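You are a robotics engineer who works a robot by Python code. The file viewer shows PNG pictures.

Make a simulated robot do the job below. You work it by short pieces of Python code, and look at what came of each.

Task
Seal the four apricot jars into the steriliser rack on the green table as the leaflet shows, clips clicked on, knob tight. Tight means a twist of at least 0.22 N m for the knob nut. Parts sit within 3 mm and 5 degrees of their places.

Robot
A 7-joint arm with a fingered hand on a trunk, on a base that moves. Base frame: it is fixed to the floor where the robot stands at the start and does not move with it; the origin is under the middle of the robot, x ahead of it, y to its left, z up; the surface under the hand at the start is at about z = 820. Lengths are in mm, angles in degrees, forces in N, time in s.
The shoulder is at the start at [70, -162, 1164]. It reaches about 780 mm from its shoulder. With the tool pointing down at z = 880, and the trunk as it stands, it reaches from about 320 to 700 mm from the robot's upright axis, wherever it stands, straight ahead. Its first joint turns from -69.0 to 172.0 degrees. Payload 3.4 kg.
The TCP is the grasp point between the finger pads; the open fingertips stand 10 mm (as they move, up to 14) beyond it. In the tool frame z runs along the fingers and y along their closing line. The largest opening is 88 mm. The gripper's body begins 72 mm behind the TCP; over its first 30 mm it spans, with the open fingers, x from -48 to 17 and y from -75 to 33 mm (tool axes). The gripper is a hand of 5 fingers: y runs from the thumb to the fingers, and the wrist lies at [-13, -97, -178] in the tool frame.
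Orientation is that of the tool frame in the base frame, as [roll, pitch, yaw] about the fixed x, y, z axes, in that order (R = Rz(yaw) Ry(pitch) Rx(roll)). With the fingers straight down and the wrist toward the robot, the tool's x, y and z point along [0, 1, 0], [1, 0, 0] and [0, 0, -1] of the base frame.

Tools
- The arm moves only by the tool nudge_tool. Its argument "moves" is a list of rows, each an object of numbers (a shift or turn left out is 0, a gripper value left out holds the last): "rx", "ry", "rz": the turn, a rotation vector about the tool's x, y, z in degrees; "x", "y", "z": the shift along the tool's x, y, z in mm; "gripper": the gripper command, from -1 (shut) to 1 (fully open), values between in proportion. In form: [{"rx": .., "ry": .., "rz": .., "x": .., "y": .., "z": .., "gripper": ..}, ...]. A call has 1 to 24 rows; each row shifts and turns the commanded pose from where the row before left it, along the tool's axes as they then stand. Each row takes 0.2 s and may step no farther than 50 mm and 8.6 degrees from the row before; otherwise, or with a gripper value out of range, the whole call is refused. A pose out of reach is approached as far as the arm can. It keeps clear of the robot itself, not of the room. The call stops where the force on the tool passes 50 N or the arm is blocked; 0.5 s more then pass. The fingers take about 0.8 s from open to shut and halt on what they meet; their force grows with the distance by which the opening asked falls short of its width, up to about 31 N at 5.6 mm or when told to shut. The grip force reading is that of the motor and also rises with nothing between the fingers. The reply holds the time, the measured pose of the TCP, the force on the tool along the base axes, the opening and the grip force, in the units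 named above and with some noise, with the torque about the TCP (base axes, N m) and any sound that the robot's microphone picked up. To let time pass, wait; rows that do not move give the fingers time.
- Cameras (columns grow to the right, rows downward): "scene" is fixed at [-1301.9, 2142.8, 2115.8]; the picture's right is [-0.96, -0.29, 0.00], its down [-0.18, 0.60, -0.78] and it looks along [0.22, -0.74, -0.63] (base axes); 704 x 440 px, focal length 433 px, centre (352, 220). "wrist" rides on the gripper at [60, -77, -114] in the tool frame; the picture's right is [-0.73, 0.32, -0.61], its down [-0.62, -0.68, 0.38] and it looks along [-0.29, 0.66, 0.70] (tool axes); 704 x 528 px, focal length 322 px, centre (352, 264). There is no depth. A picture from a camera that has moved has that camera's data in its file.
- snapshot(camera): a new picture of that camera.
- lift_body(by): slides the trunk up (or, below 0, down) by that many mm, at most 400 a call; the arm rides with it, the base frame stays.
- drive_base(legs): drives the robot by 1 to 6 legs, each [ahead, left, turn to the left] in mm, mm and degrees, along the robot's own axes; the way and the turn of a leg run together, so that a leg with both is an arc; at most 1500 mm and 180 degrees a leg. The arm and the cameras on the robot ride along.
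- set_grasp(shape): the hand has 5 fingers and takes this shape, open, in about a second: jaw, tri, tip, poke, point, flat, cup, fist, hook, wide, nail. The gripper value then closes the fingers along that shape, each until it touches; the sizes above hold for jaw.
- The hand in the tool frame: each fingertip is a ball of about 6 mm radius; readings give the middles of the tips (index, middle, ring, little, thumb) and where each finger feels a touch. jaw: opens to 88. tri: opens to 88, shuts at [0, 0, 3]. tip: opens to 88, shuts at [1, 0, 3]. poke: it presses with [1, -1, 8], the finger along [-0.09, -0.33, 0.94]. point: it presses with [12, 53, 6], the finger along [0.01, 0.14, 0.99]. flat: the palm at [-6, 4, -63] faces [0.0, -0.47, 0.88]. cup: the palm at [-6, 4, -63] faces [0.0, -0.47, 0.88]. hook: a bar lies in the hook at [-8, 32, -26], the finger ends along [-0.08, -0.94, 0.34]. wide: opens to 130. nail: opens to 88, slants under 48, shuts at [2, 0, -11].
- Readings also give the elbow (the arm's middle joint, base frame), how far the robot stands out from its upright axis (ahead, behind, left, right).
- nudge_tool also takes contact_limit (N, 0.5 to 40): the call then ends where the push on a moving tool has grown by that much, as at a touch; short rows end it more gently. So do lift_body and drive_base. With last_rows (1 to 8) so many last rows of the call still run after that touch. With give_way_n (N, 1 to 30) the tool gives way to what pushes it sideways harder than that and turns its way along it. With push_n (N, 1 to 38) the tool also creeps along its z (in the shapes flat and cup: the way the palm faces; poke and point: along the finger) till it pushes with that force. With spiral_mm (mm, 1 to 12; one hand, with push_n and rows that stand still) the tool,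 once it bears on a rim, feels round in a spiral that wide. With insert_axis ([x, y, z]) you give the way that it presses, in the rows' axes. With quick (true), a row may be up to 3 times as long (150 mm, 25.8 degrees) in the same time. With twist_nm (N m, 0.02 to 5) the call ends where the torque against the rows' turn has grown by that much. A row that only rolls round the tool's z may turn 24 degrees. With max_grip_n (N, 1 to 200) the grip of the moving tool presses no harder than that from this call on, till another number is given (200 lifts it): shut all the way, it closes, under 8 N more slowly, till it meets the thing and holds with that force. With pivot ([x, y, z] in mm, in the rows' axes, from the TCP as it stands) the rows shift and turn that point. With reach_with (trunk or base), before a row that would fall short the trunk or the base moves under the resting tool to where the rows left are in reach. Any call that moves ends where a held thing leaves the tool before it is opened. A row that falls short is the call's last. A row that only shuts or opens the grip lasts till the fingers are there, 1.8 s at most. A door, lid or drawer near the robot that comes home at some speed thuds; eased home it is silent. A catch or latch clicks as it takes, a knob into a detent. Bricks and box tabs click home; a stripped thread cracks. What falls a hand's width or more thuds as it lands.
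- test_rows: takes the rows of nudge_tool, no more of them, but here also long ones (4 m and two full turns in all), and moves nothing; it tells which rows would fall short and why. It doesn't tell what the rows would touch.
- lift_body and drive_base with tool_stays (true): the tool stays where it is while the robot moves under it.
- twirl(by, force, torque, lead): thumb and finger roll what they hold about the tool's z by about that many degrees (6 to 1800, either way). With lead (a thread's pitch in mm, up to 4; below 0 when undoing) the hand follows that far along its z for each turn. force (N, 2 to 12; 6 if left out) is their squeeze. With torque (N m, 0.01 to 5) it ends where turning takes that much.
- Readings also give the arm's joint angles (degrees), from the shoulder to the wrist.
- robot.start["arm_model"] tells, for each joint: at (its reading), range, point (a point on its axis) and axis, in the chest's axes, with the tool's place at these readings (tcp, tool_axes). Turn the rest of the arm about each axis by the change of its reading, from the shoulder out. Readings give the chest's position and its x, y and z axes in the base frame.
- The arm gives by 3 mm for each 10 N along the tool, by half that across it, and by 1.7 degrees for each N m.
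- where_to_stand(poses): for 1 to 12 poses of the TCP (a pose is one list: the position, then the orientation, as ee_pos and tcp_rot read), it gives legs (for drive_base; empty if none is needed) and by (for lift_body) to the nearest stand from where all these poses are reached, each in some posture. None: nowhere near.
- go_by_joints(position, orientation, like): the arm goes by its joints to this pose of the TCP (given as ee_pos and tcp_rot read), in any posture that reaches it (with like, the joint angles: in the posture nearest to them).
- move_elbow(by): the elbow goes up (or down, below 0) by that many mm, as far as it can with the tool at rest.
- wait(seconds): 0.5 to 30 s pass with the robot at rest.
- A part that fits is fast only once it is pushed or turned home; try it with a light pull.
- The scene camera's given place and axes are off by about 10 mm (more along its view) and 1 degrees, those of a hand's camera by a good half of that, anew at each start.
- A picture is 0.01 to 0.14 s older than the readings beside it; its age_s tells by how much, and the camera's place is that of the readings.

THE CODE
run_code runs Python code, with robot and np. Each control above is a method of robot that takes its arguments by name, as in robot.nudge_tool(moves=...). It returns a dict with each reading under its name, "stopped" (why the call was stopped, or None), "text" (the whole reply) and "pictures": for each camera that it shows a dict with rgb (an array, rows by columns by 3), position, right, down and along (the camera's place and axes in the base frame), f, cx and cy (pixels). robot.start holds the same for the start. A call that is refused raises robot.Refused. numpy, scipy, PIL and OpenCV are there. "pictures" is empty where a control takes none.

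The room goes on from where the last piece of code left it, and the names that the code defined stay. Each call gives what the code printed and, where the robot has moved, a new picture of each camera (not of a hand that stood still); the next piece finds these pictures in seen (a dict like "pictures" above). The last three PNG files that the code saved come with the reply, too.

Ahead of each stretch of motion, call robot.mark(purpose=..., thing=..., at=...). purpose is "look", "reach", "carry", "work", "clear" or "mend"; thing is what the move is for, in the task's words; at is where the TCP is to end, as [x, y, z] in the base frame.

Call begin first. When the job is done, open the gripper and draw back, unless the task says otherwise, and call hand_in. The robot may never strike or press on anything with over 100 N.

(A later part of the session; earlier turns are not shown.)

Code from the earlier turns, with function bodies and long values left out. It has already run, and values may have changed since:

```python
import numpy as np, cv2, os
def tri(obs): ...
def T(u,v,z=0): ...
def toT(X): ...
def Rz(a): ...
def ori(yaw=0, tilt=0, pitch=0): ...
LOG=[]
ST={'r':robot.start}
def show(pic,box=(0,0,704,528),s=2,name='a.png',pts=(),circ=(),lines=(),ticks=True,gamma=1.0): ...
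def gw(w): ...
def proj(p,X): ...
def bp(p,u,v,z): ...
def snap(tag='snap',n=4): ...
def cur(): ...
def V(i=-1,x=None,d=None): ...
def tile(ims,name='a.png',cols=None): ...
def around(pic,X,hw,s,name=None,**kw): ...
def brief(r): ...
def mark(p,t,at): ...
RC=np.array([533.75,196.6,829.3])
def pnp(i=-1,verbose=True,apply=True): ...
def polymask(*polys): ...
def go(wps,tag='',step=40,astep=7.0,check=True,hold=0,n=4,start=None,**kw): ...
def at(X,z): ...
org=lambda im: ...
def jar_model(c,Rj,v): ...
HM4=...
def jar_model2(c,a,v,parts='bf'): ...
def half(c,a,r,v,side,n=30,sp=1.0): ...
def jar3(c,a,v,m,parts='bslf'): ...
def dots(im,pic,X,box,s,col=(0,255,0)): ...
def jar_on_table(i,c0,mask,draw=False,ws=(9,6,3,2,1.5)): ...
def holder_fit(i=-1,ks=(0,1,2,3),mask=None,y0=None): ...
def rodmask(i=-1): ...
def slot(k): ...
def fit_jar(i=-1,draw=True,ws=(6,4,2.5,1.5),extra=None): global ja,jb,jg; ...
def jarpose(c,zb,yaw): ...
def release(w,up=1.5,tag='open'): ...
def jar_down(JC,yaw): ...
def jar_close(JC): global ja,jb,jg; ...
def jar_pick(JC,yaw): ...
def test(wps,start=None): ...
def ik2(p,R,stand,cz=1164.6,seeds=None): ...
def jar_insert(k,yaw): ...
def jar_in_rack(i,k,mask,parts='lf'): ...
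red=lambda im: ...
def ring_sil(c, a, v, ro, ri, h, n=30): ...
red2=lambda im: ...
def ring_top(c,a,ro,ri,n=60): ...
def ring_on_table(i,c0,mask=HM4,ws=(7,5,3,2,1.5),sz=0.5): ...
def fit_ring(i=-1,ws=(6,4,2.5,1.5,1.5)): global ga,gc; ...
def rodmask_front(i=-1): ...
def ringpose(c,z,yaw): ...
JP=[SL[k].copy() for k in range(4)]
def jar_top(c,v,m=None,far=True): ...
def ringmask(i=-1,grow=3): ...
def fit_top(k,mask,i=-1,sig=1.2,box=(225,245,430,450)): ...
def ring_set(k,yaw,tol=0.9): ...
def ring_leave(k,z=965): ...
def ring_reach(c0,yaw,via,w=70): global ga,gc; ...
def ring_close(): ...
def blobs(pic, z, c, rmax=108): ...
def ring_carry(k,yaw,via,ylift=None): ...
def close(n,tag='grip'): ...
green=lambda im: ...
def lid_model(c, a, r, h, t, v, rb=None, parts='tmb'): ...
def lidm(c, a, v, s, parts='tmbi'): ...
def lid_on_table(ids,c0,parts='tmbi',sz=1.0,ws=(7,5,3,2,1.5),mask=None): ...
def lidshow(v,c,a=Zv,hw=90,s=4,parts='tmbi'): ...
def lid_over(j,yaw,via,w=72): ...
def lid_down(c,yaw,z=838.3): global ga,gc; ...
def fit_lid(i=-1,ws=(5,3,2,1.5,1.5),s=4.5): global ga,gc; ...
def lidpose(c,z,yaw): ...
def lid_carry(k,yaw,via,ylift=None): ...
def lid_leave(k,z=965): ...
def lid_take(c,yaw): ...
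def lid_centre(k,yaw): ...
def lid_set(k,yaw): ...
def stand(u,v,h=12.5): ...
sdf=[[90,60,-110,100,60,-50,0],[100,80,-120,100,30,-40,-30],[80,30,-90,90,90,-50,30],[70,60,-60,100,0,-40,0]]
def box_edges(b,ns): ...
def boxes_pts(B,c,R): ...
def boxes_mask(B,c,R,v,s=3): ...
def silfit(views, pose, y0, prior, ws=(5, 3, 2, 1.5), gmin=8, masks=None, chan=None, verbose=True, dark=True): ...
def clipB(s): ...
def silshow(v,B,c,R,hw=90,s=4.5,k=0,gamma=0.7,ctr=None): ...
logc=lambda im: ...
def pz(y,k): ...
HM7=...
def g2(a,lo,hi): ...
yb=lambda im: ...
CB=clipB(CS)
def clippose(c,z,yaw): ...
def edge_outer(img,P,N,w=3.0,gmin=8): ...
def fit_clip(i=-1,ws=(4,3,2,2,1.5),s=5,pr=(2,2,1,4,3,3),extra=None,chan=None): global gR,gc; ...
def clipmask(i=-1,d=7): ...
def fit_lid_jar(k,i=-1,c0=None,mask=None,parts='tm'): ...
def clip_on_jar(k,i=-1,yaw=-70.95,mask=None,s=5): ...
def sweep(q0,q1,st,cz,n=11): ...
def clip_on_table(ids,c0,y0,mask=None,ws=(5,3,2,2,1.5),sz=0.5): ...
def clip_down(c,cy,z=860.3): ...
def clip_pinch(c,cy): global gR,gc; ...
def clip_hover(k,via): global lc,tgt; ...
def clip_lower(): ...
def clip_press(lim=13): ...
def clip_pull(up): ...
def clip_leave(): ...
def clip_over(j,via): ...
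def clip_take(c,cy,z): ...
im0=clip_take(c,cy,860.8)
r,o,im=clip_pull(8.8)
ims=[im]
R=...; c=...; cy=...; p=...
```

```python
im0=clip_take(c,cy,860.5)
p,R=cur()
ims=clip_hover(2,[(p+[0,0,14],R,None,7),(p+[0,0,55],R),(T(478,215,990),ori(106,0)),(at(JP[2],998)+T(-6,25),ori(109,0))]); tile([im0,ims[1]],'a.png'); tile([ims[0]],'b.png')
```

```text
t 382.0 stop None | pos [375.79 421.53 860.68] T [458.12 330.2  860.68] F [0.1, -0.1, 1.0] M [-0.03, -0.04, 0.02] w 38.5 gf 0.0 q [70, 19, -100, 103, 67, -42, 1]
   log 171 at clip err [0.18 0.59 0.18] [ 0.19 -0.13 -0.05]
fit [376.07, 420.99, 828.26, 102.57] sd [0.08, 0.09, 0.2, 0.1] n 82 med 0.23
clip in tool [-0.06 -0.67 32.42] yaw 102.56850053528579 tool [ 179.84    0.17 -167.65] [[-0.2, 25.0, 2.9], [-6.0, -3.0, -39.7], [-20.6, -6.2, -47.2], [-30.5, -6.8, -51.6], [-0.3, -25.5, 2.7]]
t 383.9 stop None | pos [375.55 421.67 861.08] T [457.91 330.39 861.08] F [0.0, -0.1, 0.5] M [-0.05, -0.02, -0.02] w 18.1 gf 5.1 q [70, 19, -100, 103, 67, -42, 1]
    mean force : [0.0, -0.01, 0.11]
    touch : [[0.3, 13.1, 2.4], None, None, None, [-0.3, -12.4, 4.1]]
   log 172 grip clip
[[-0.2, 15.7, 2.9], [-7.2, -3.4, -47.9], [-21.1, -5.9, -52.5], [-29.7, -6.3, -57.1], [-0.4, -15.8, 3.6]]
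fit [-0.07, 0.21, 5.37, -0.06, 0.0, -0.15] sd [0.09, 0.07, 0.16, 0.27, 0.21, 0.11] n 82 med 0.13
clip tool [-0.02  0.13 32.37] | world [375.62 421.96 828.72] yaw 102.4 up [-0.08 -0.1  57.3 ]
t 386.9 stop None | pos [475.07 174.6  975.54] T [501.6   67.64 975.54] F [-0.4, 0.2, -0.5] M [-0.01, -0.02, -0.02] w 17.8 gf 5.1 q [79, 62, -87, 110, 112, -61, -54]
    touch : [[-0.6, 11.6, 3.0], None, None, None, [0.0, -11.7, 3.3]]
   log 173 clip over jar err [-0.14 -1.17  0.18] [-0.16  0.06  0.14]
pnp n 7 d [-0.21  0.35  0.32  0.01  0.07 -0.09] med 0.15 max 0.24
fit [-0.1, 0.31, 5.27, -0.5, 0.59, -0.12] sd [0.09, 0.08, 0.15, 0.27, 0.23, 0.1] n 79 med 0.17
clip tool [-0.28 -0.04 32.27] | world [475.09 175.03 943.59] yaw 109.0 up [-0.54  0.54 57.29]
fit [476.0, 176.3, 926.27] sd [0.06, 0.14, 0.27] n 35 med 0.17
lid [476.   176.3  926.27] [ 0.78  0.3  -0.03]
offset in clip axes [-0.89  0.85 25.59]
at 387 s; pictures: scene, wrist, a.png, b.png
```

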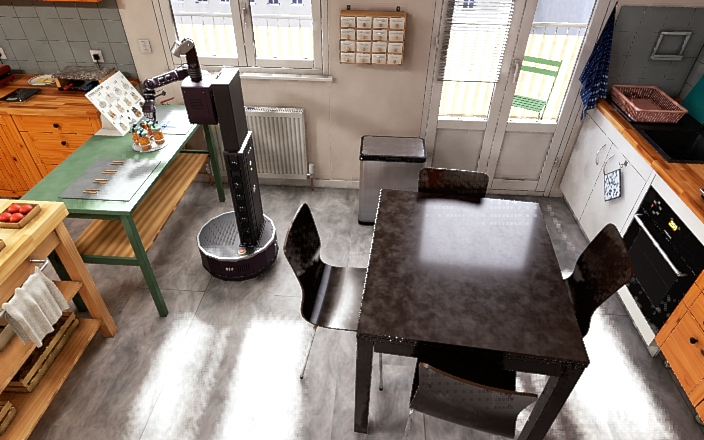

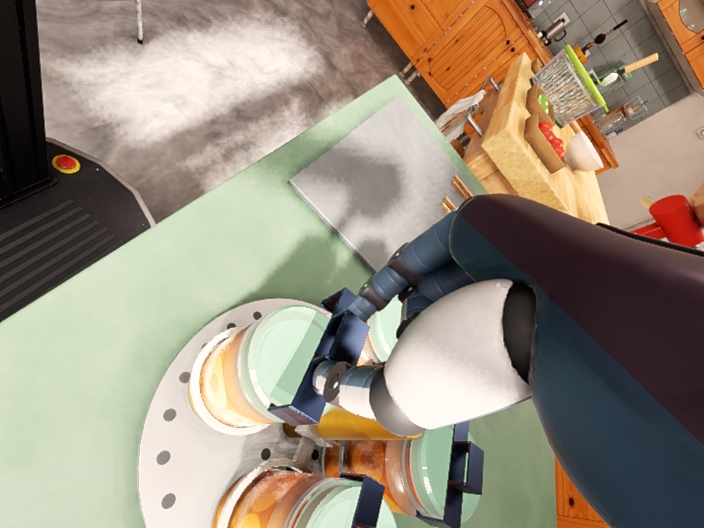

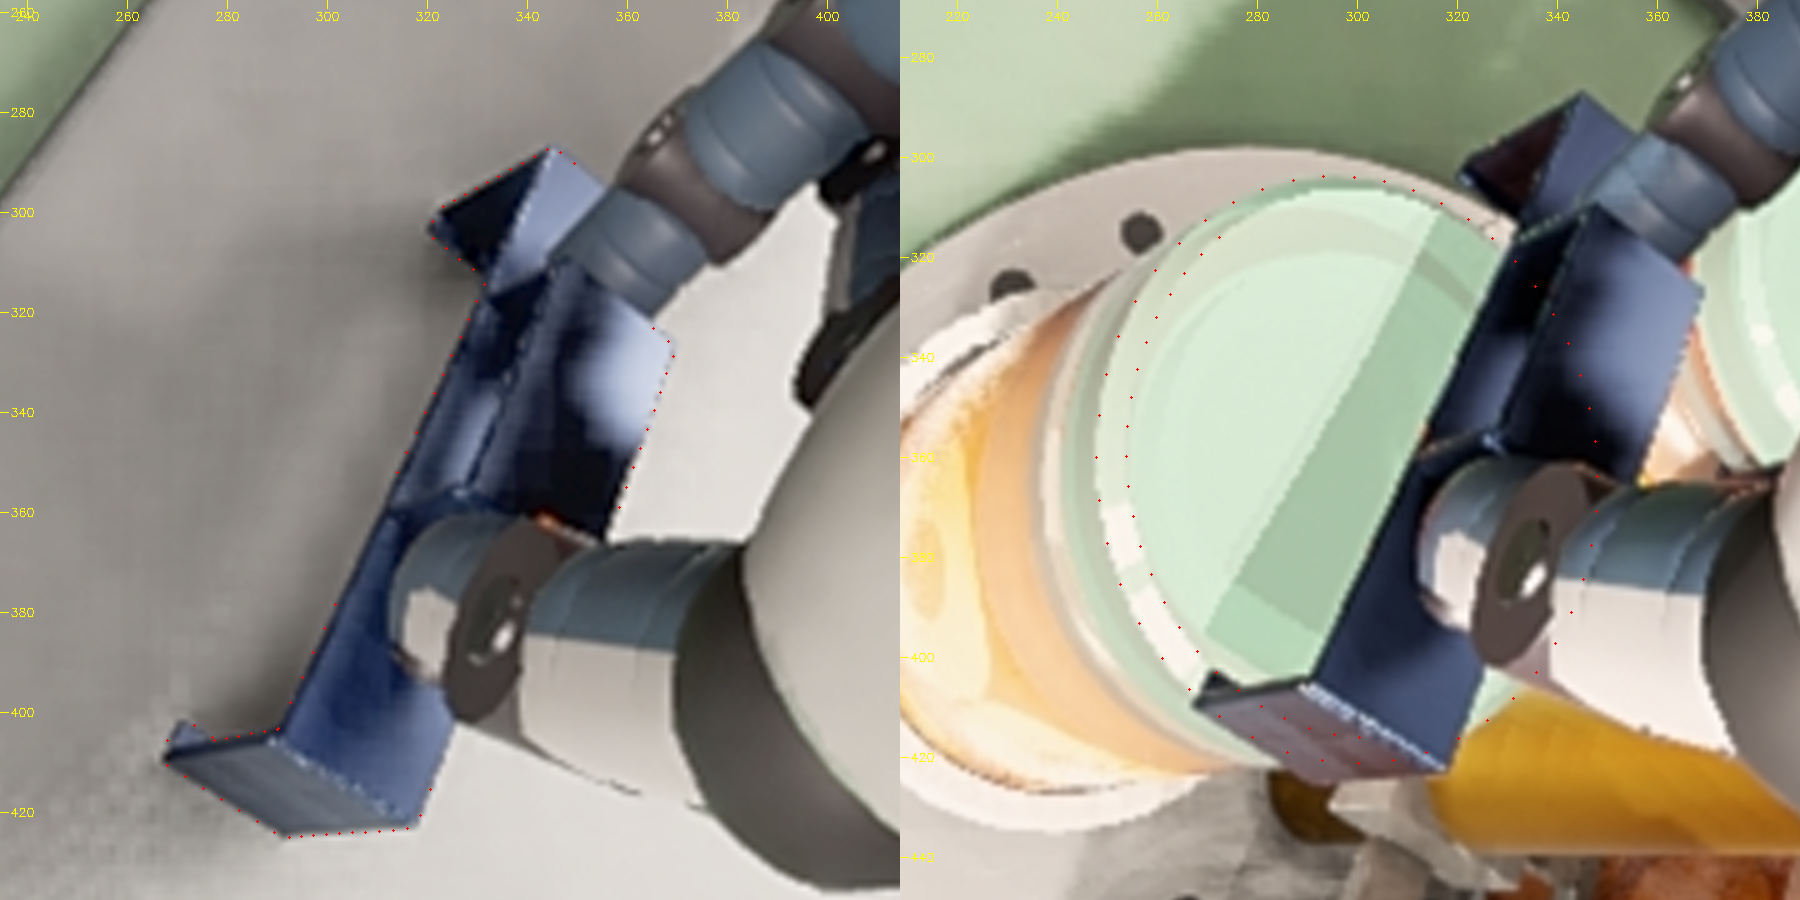

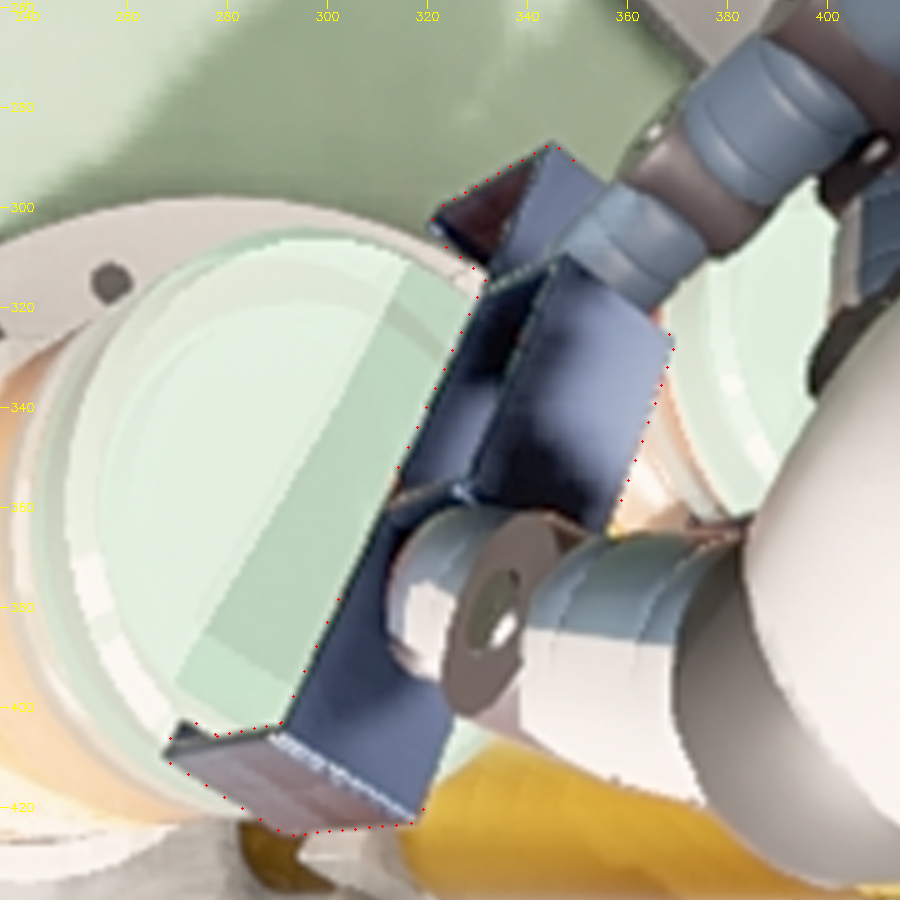

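```python
o,im=clip_lower(); ims=[im]
if o[2]<2.5 and abs(o[1])<1.8:
    r,im=clip_press(); ims.append(im)
tile(ims,'a.png')
```

```text
t 389.8 stop None | pos [475.12 176.14 950.26] T [501.98  69.13 950.26] F [-0.4, -0.8, 3.5] M [-0.03, 0.01, 0.0] w 18.1 gf 5.1 q [76, 61, -89, 108, 112, -58, -57]
    touch : [[-0.7, 12.4, 2.8], None, None, None, [0.0, -12.3, 2.7]]
   log 174 clip down err [-0.55  0.37  0.99] [-0.13  0.07 -0.03]
pnp n 5 d [-0.07 -0.23  0.56 -0.01  0.02 -0.02] med 0.07 max 0.12
fit [-0.19, 0.32, 4.74, -1.01, 0.17, 0.06] sd [0.11, 0.09, 0.2, 0.37, 0.26, 0.12] n 71 med 0.12
clip tool [-0.85 -0.12 31.73] | world [475.51 176.32 919.09] yaw 109.1 up [-0.92 -0.03 57.29]
offset in clip axes [0.19 0.04 1.09]
t 392.1 stop stopped in row 9: the force on the tool changed by as much as was asked; the commanded pose now lies on the row's line, as far along as the tool got | pos [476.39 176.67 949.27] T [503.34  69.37 949.27] F [0.8, 0.1, 3.1] M [0.06, 0.02, 0.03] w 18.4 gf 4.6 q [76, 60, -89, 108, 111, -58, -57]
    touch : [[0.1, 12.0, 3.0], None, None, None, [0.3, -11.7, 2.7]]
    heard : snap
    stopped in row 9 : the force on the tool changed by as much as was asked; the commanded pose now lies on the row's line, as far along as the tool got
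   log 175 press
pnp n 6 d [-0.18 -0.49  0.54 -0.01  0.03  0.01] med 0.07 max 0.09
fit [0.32, -0.01, 4.15, -0.13, -0.29, -0.36] sd [0.12, 0.09, 0.22, 0.41, 0.27, 0.13] n 69 med 0.17
clip tool [-0.4  -0.3  31.14] | world [476.49 176.23 918.66] yaw 108.7 up [-1.3  -0.29 57.28]
offset in clip axes [-0.22 -0.86  0.66]
at 392 s; pictures: scene, wrist, a.png
```

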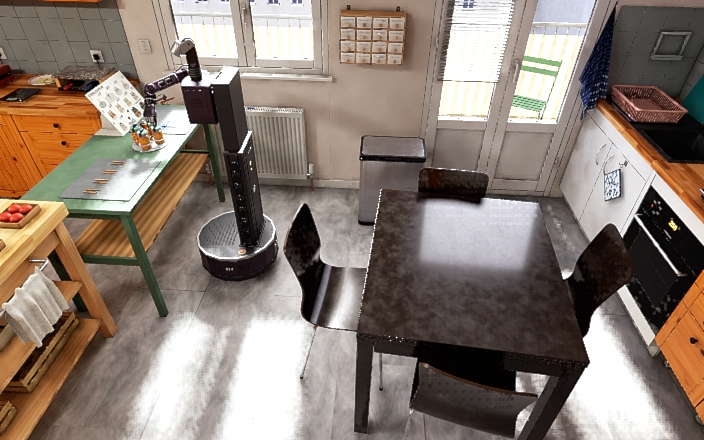

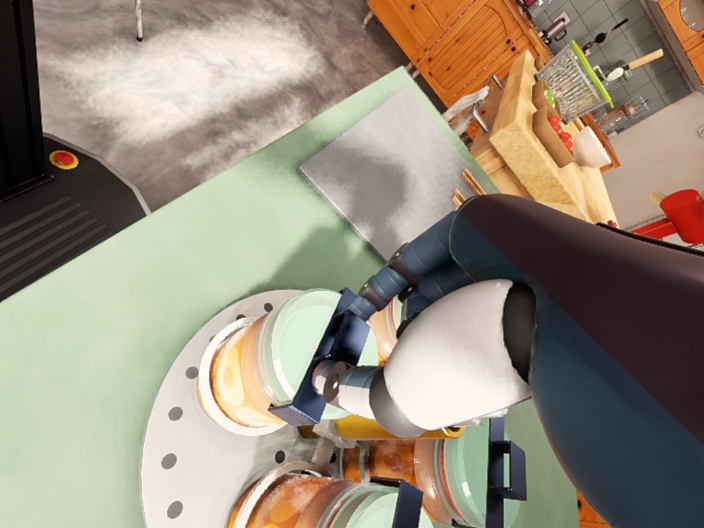

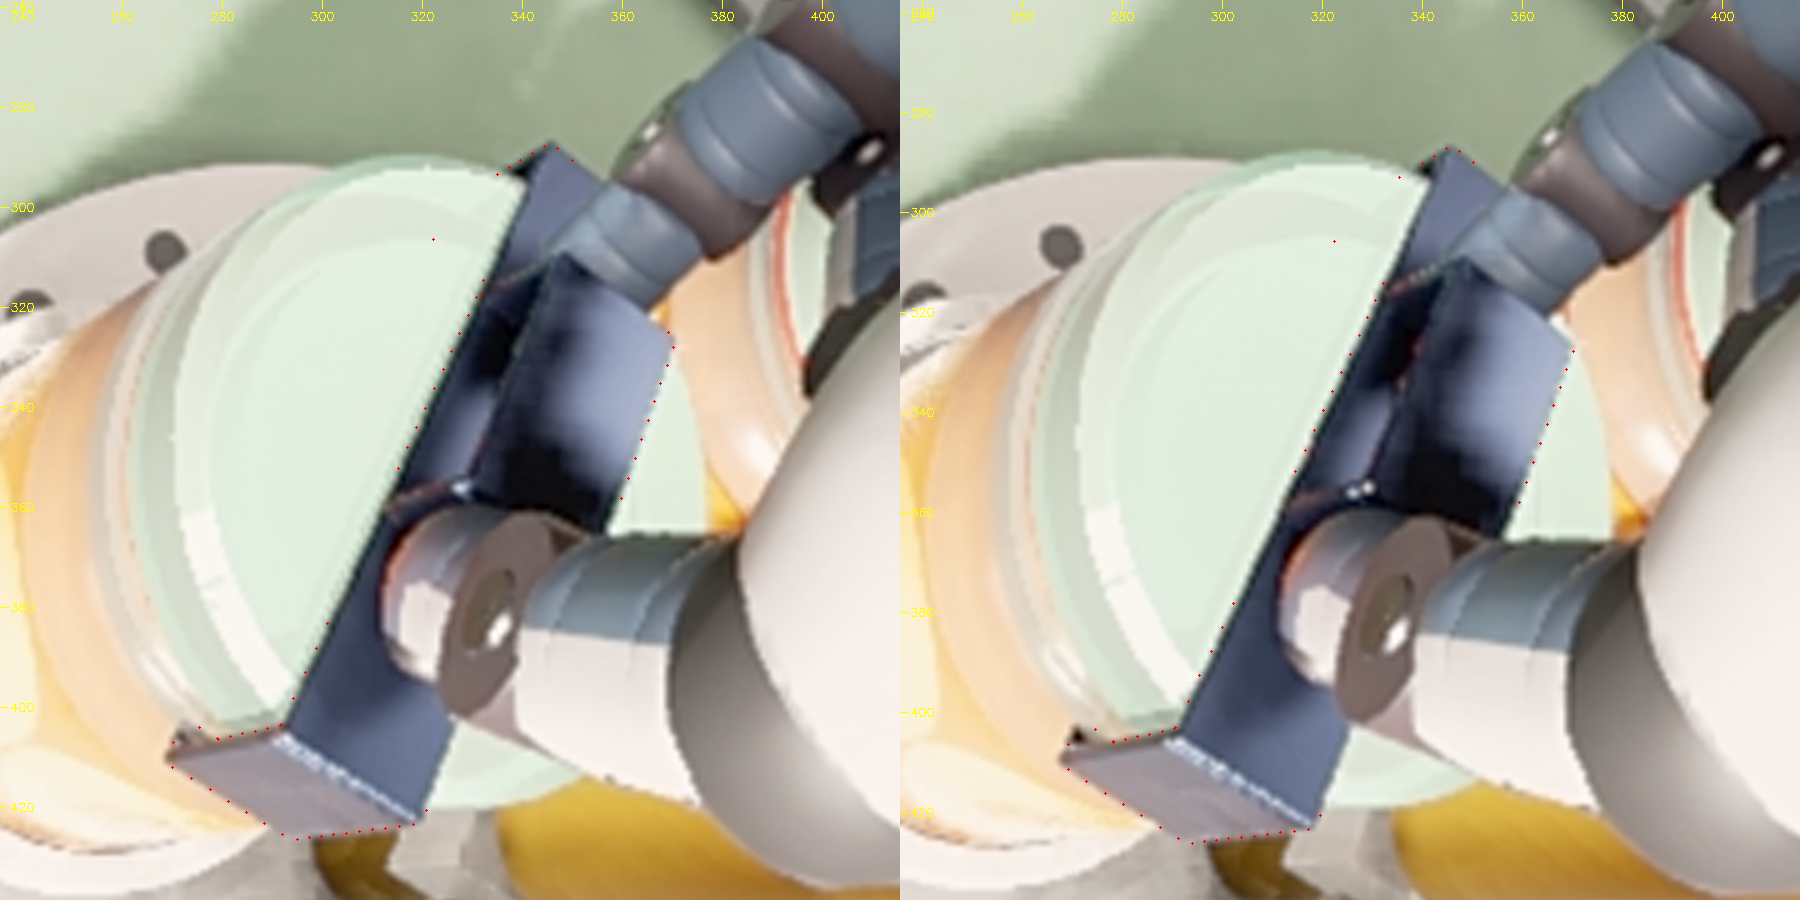

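```python
r,o,im=clip_pull(3.3)
XC=T(569,-157,835); KC=T(712,-133,845)
for nm,c in (('X',XC),('K',KC)):
    o=[]
    for i in range(len(LOG)):
        v=V(i); d=(c-v['position'])@v['along']
        if 30<d<330:
            q=proj(v,c)
            if 10<q[0]<690 and 10<q[1]<520 and not HM4[int(q[1]),int(q[0])]: o.append((i,int(q[0]),int(q[1]),int(d)))
    print(nm,o)
tile([around(V(i),XC,120,3.6) for i in (19,20,22,146)],'a.png',2)
```

```text
t 393.5 stop None | pos [477.21 176.15 950.73] T [504.03  68.69 950.73] F [-1.5, 1.2, -2.3] M [0.01, -0.02, -0.01] w 18.0 gf 5.6 q [76, 60, -89, 108, 111, -58, -57]
    mean force : [-0.41, 0.2, -2.28]
    touch : [[0.3, 12.3, 2.8], None, None, None, [0.5, -12.6, 2.4]]
   log 176 pull
pnp n 6 d [-0.09  0.09  0.3   0.    0.04  0.01] med 0.05 max 0.13
fit [0.52, 0.19, 4.95, -0.18, 0.1, -0.41] sd [0.12, 0.09, 0.22, 0.42, 0.29, 0.13] n 74 med 0.15
clip tool [-0.29 -0.15 31.93] | world [477.2  176.42 919.09] yaw 108.3 up [-1.42 -0.28 57.28]
offset in clip axes [-0.27 -1.59  1.09]
X [(11, 418, 515, 279), (19, 172, 316, 259), (20, 79, 195, 201), (21, 79, 195, 201), (22, 34, 149, 163), (23, 36, 150, 163), (69, 466, 512, 327), (73, 458, 515, 329)]
K [(13, 531, 457, 320), (20, 190, 88, 287), (21, 189, 88, 287), (22, 177, 44, 251), (23, 178, 44, 251), (37, 474, 472, 313), (38, 475, 472, 312), (54, 373, 142, 321), (55, 373, 144, 321), (144, 241, 153, 307), (145, 229, 146, 296), (146, 234, 133, 280), (147, 234, 136, 280), (148, 235, 136, 281), (149, 235, 137, 282), (150, 216, 171, 317)]
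at 394 s; pictures: scene, wrist, a.png
```

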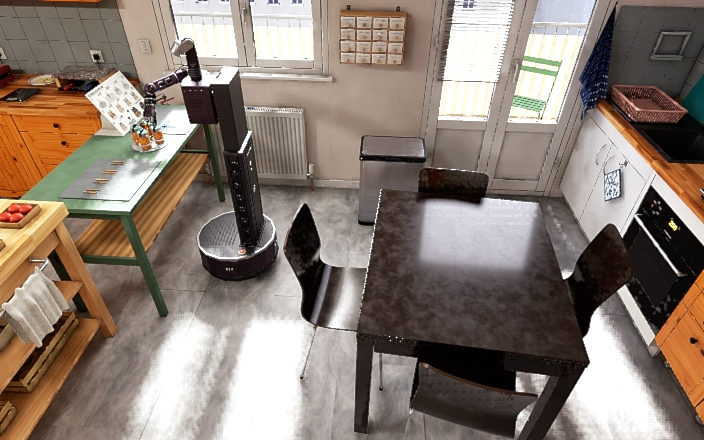

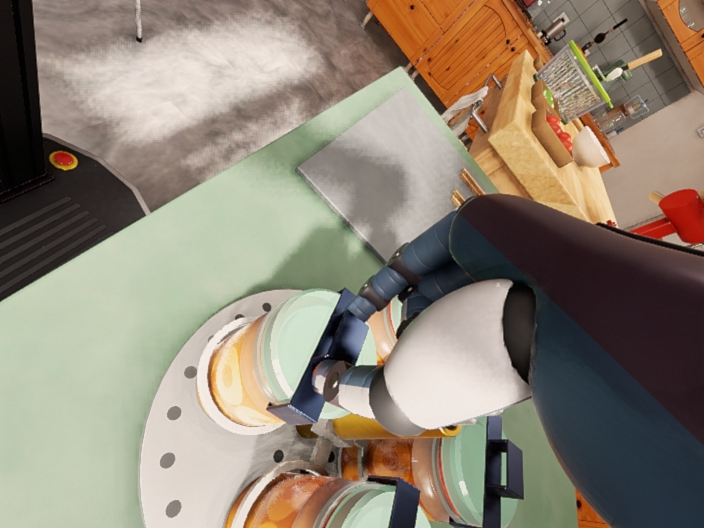

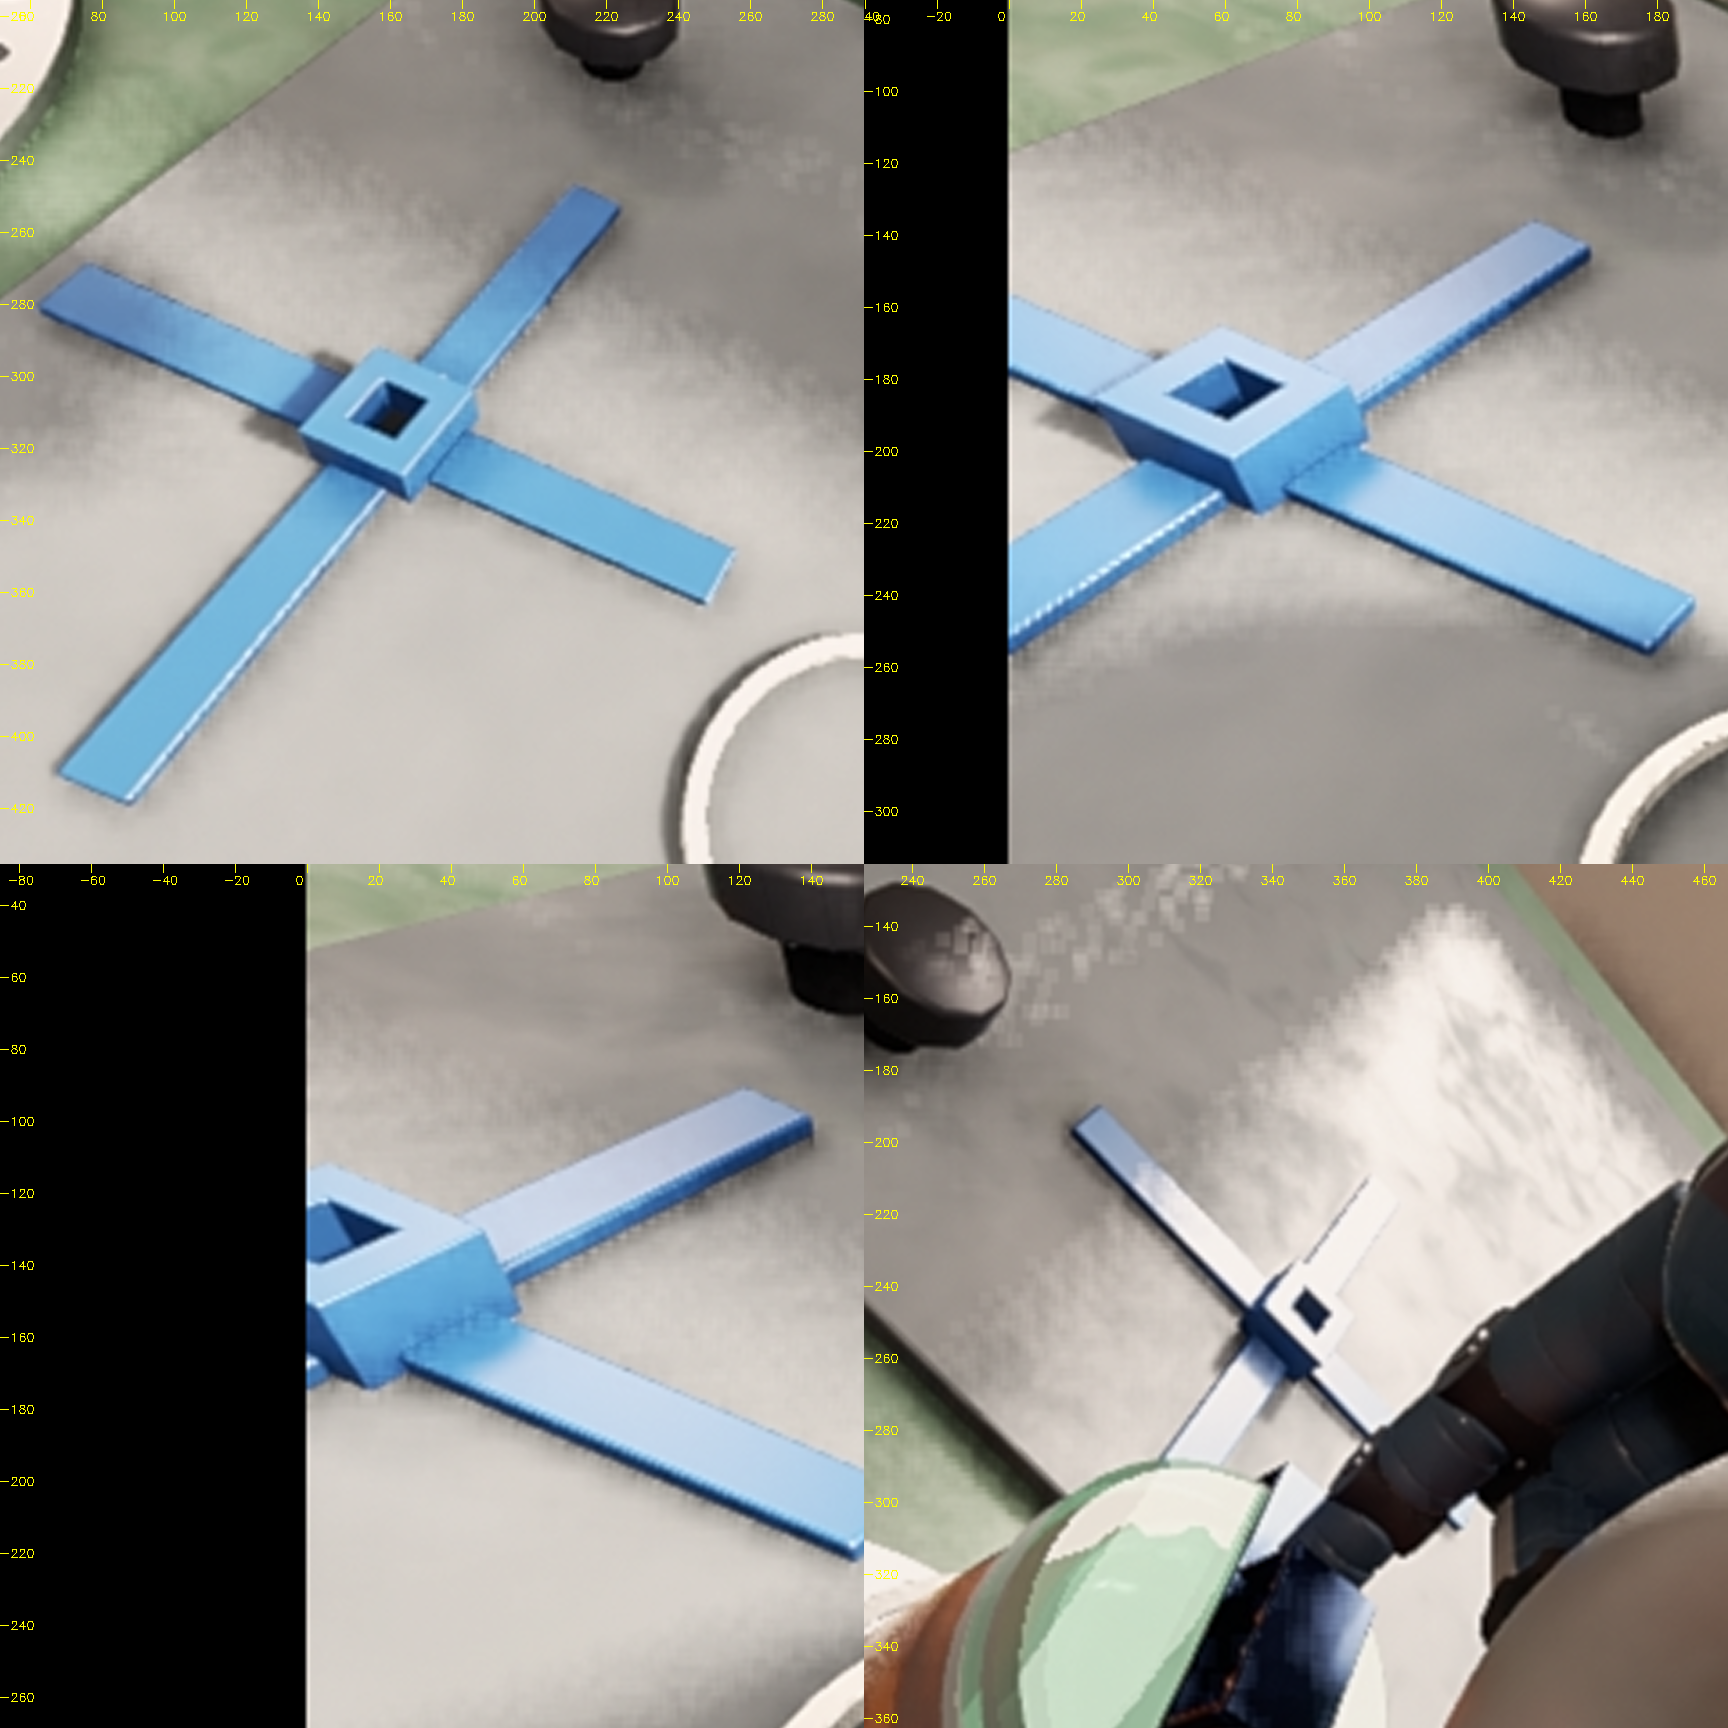

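```python
p,R=clip_leave()
go([(p+[0,0,16],R,None,16),(at(p,1000)+T(-4,-4),R)],'up',step=25); pnp()
im=clip_on_jar(2,yaw=109.05)
def crossB(s):
    hw,hh,al,aw,ta=s; B=[((-hw/2,-hw/2,0),(hw/2,hw/2,hh),(10,10,5))]
    for g in (1,-1):
        a=sorted((g*hw/2,g*al)); B.append(((a[0],-aw/2,0),(a[1],aw/2,ta),(20,5,0))); B.append(((-aw/2,a[0],0),(aw/2,a[1],ta),(5,20,0)))
    return B
hc,e=tri([(V(19),159.3,309),(V(20),60.5,183),(V(146),350.7,246.3)]); print(hc,toT(hc),e)
tips_=[bp(V(19),*uv,831) for uv in [(70.5,275.5),(218,250),(252,355.5),(78,413)]]
print([ (round(np.linalg.norm((t-hc)[:2]),1),round(np.degrees(np.arctan2(*(t-hc)[1::-1])),1)) for t in tips_])
tile([im],'a.png')
```

```text
t 395.1 stop None | pos [477.14 176.6  951.06] T [504.05  69.14 951.06] F [-0.2, -0.2, 0.3] M [0.01, -0.01, -0.02] w 36.9 gf 0.0 q [76, 60, -89, 108, 111, -58, -57]
    mean force : [-0.13, -0.01, -0.74]
   log 177 open
t 396.4 stop None | pos [ 473.37  171.2  1000.03] T [ 499.21   64.69 1000.03] F [0.2, 0.3, 0.3] M [-0.01, -0.03, -0.01] w 36.9 gf 0.1 q [81, 62, -85, 111, 114, -64, -53]
   log 178 up err [-0.72 -0.62  0.03] [-0.02  0.03 -0.01]
pnp n 7 d [ 0.23  0.19  0.33 -0.    0.02 -0.06] med 0.03 max 0.32
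fit [476.61, 176.56, 917.99, 108.43, -0.5, 0.22] sd [0.12, 0.12, 0.2, 0.11, 0.3, 0.24] n 140 med 0.2
clip on jar 2 [ 1.39  0.56 -0.01] yaw 108.4 tilt [-0.5   0.22]
[585.53 -22.41 842.4 ] [ 566.8  -148.61  842.4 ] [array([0.4, 0.7]), array([-1. , -0.9]), array([-0.3, -0.1])]
[(np.float64(79.4), np.float64(103.8)), (np.float64(80.9), np.float64(14.3)), (np.float64(79.2), np.float64(-75.4)), (np.float64(78.6), np.float64(-166.5))]
at 396 s; pictures: scene, wrist, a.png
```

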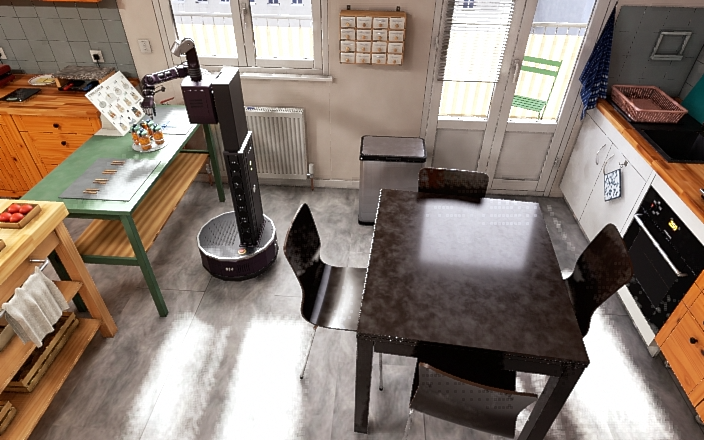

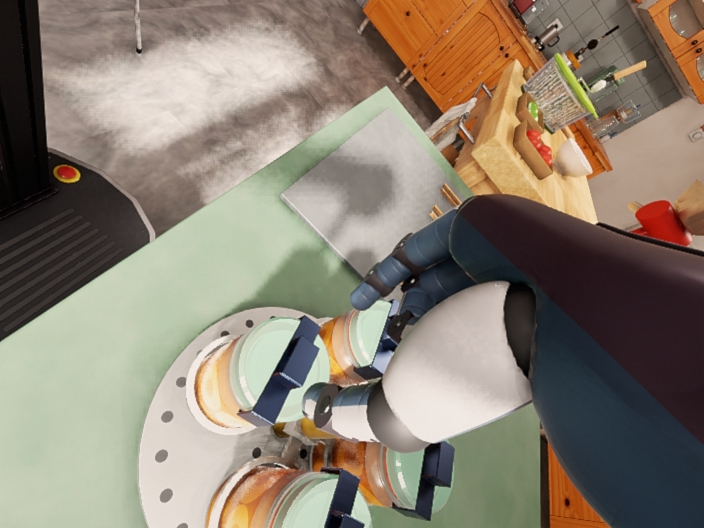

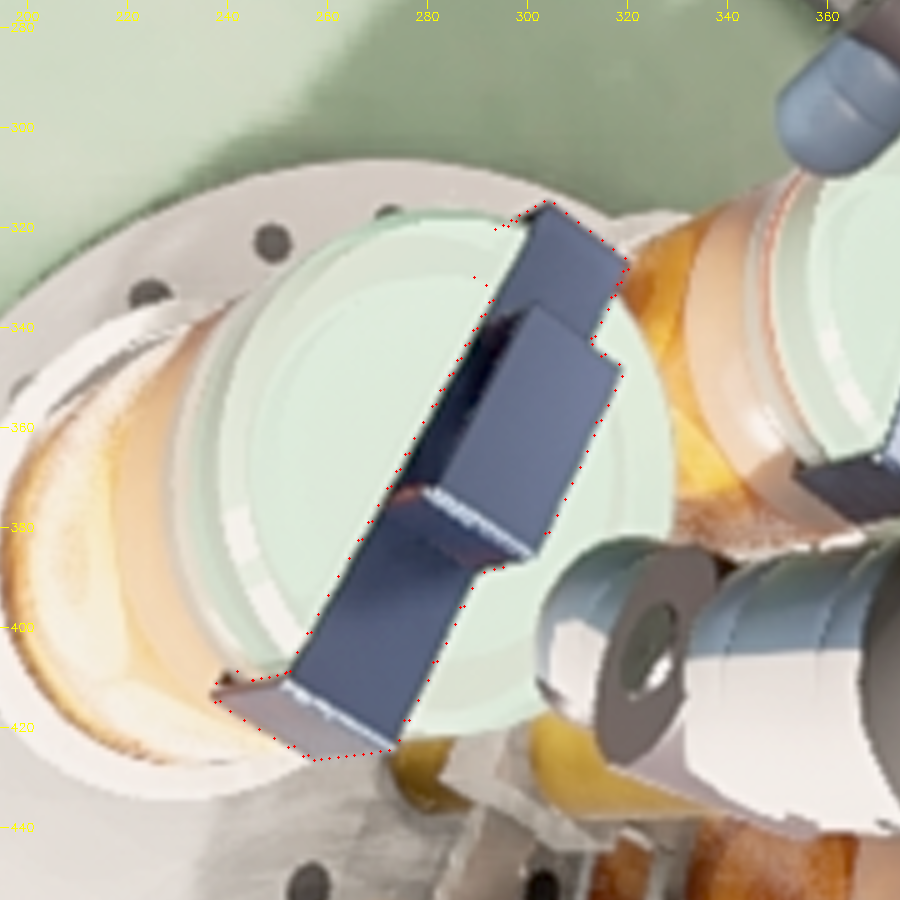

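```python
ids=[19,20,22,150]; vs=[V(i) for i in ids]
def px(y,k): return crossB(y[4:9]),y[:3]+y[9+3*k:12+3*k],Rz(y[3])
y=silfit(vs,px,[585.5,-22.4,829,14,23,13,79.5,13,2.5,*np.zeros(12)],[2,2,0.7,3,2,2,3,2,1]+[0.7]*12,masks=[HM4]*3+[HM7|cv2.dilate(polymask([(180,320),(320,315),(330,440),(180,450)]),np.ones((5,5),np.uint8))],chan=yb,gmin=4,ws=(5,4,3,2,1.5))
XS=y[4:9].copy(); XB=crossB(XS); XC=y[:3].copy(); XY=y[3]; print(XS,toT(XC),XY)
tile([silshow(vs[k],*px(y,k),hw=120,s=3.6,k=k,gamma=1) for k in range(4)],'a.png',2)
p,R=cur()
for yw in (XY,XY+90):
    print(yw,test([(T(510,-60,1000),ori((109+yw)/2,0)),(at(XC,900),ori(yw,0)),(at(XC,840),ori(yw,0)),(at(XC,1000),ori(yw,0)),(at(RC,1010),ori(yw+5,0)),(at(RC,965),ori(yw+5,0))]))
    for c_,z,yy in ((XC,842,yw),(RC,1005,yw+5),(RC,968,yw+5)):
        m,q=ik2(at(c_,z),ori(yy,0),ST['r']['robot x, y, heading'],1208,sdf); print('   ',round(m),q.round())
```

```text
fit [585.53, -21.96, 829.15, 14.21, 23.57, 13.48, 79.73, 13.44, 3.4, 0.14, -0.34, 0.51, 0.38, 0.05, -0.94, -0.53, 0.42, 0.35, 0.01, -0.07, 0.23] sd [0.36, 0.4, 0.43, 0.03, 0.09, 0.12, 0.15, 0.09, 0.11, 0.35, 0.39, 0.43, 0.36, 0.43, 0.38, 0.35, 0.44, 0.36, 0.36, 0.61, 0.46] n 563 med 0.2
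[23.57 13.48 79.73 13.44  3.4 ] [ 566.89 -148.17  829.15] 14.206363093796742
14.206363093796742 every row is in reach
    46 [ 56.  76. -88.  98.  46. -31.  49.]
    18 [ 112.   52. -123.  126.   53.  -60.   84.]
    19 [ 104.   51. -122.  125.   45.  -59.   86.]
104.20636309379674 every row is in reach
    9 [  75.   54. -112.   46.  147.  -72. -117.]
    24 [ 103.   50. -115.   93.  134.  -57.  -70.]
    26 [  97.   50. -113.   92.  131.  -55.  -71.]
at 396 s; pictures: scene, wrist, a.png
```

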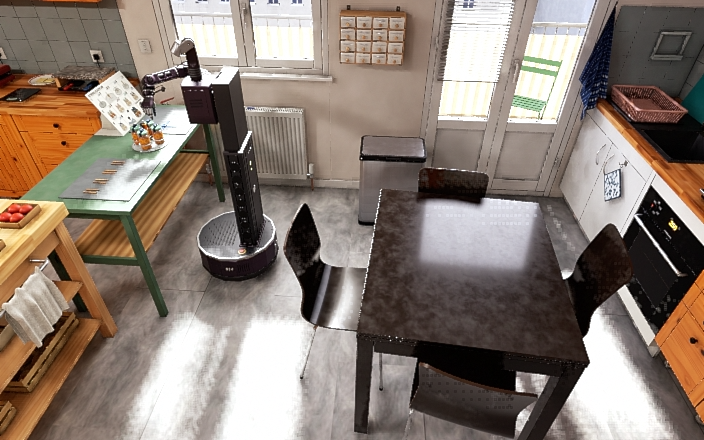

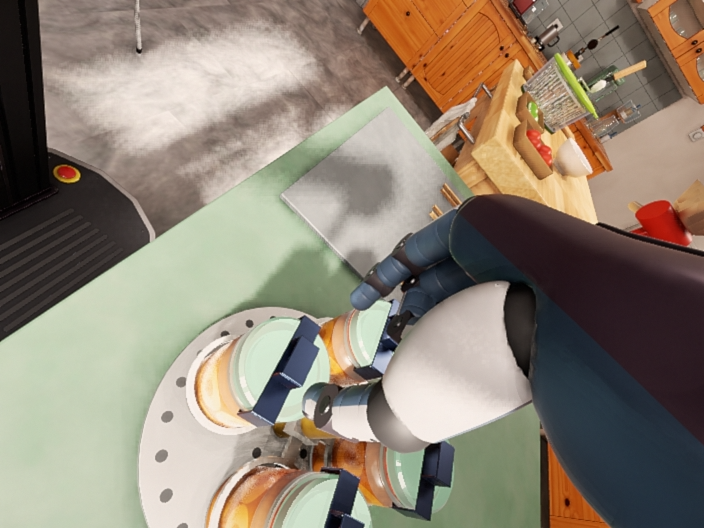

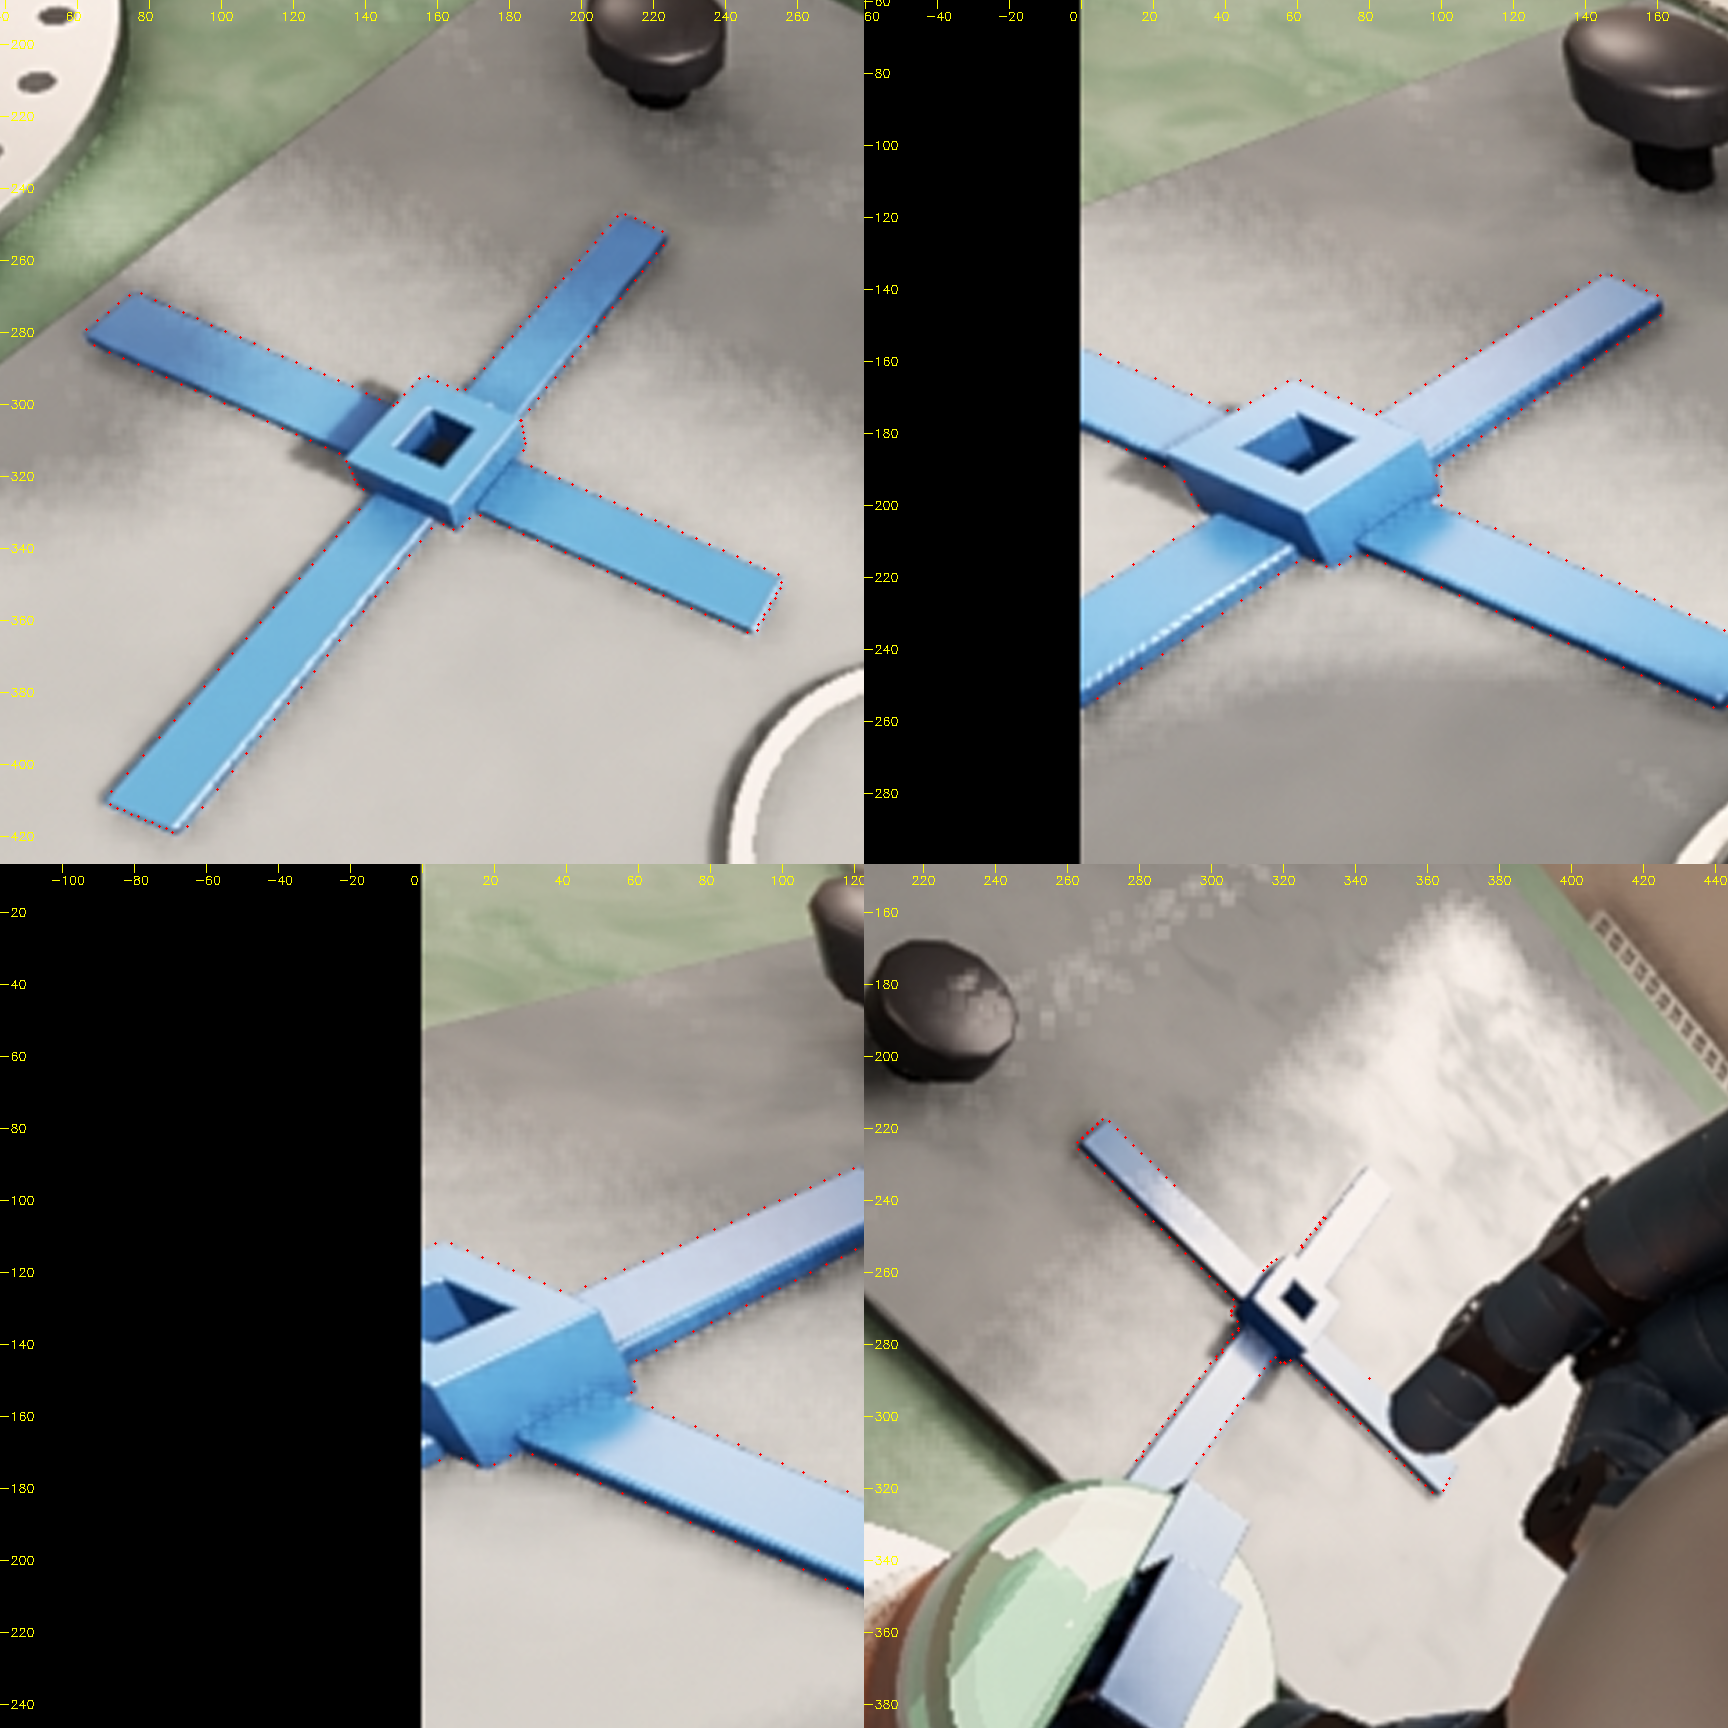

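```python
mark('reach','cross',at(XC,843.3))
r=robot.set_grasp(shape='tri'); ST['r']=r; ST['tgt']=None; snap('tri'); brief(r)
go([(T(520,-30,1000),ori(72,0),gw(40)),(at(XC,925)+T(-10,18),ori(22,0)),(at(XC,895),ori(XY,0)),(at(XC,868),ori(XY,0))],'over cross',step=44)
v=V(); X=boxes_pts(XB,XC,Rz(XY))[0]; box=(140,200,480,520); tile([dots(show(v,box,3.6,None),v,X,box,3.6,(255,0,0))],'a.png')
```

```text
t 397.3 stop None | pos [ 472.98  171.2  1000.54] T [ 498.82   64.77 1000.54] F [-0.6, -0.6, -0.4] M [0.02, 0.01, -0.01] w 82.5 gf 0.1 q [81, 62, -85, 111, 114, -64, -53]
t 401.4 stop None | pos [586.05 -21.92 867.69] T [ 567.41 -148.24  867.69] F [0.1, -0.7, 0.6] M [0.01, 0.02, 0.0] w 40.8 gf 0.0 q [68, 78, -98, 102, 48, -34, 50]
   log 180 over cross err [ 0.52  0.04 -0.31] [-0.06  0.2   0.11]
at 401 s; pictures: scene, wrist, a.png
```

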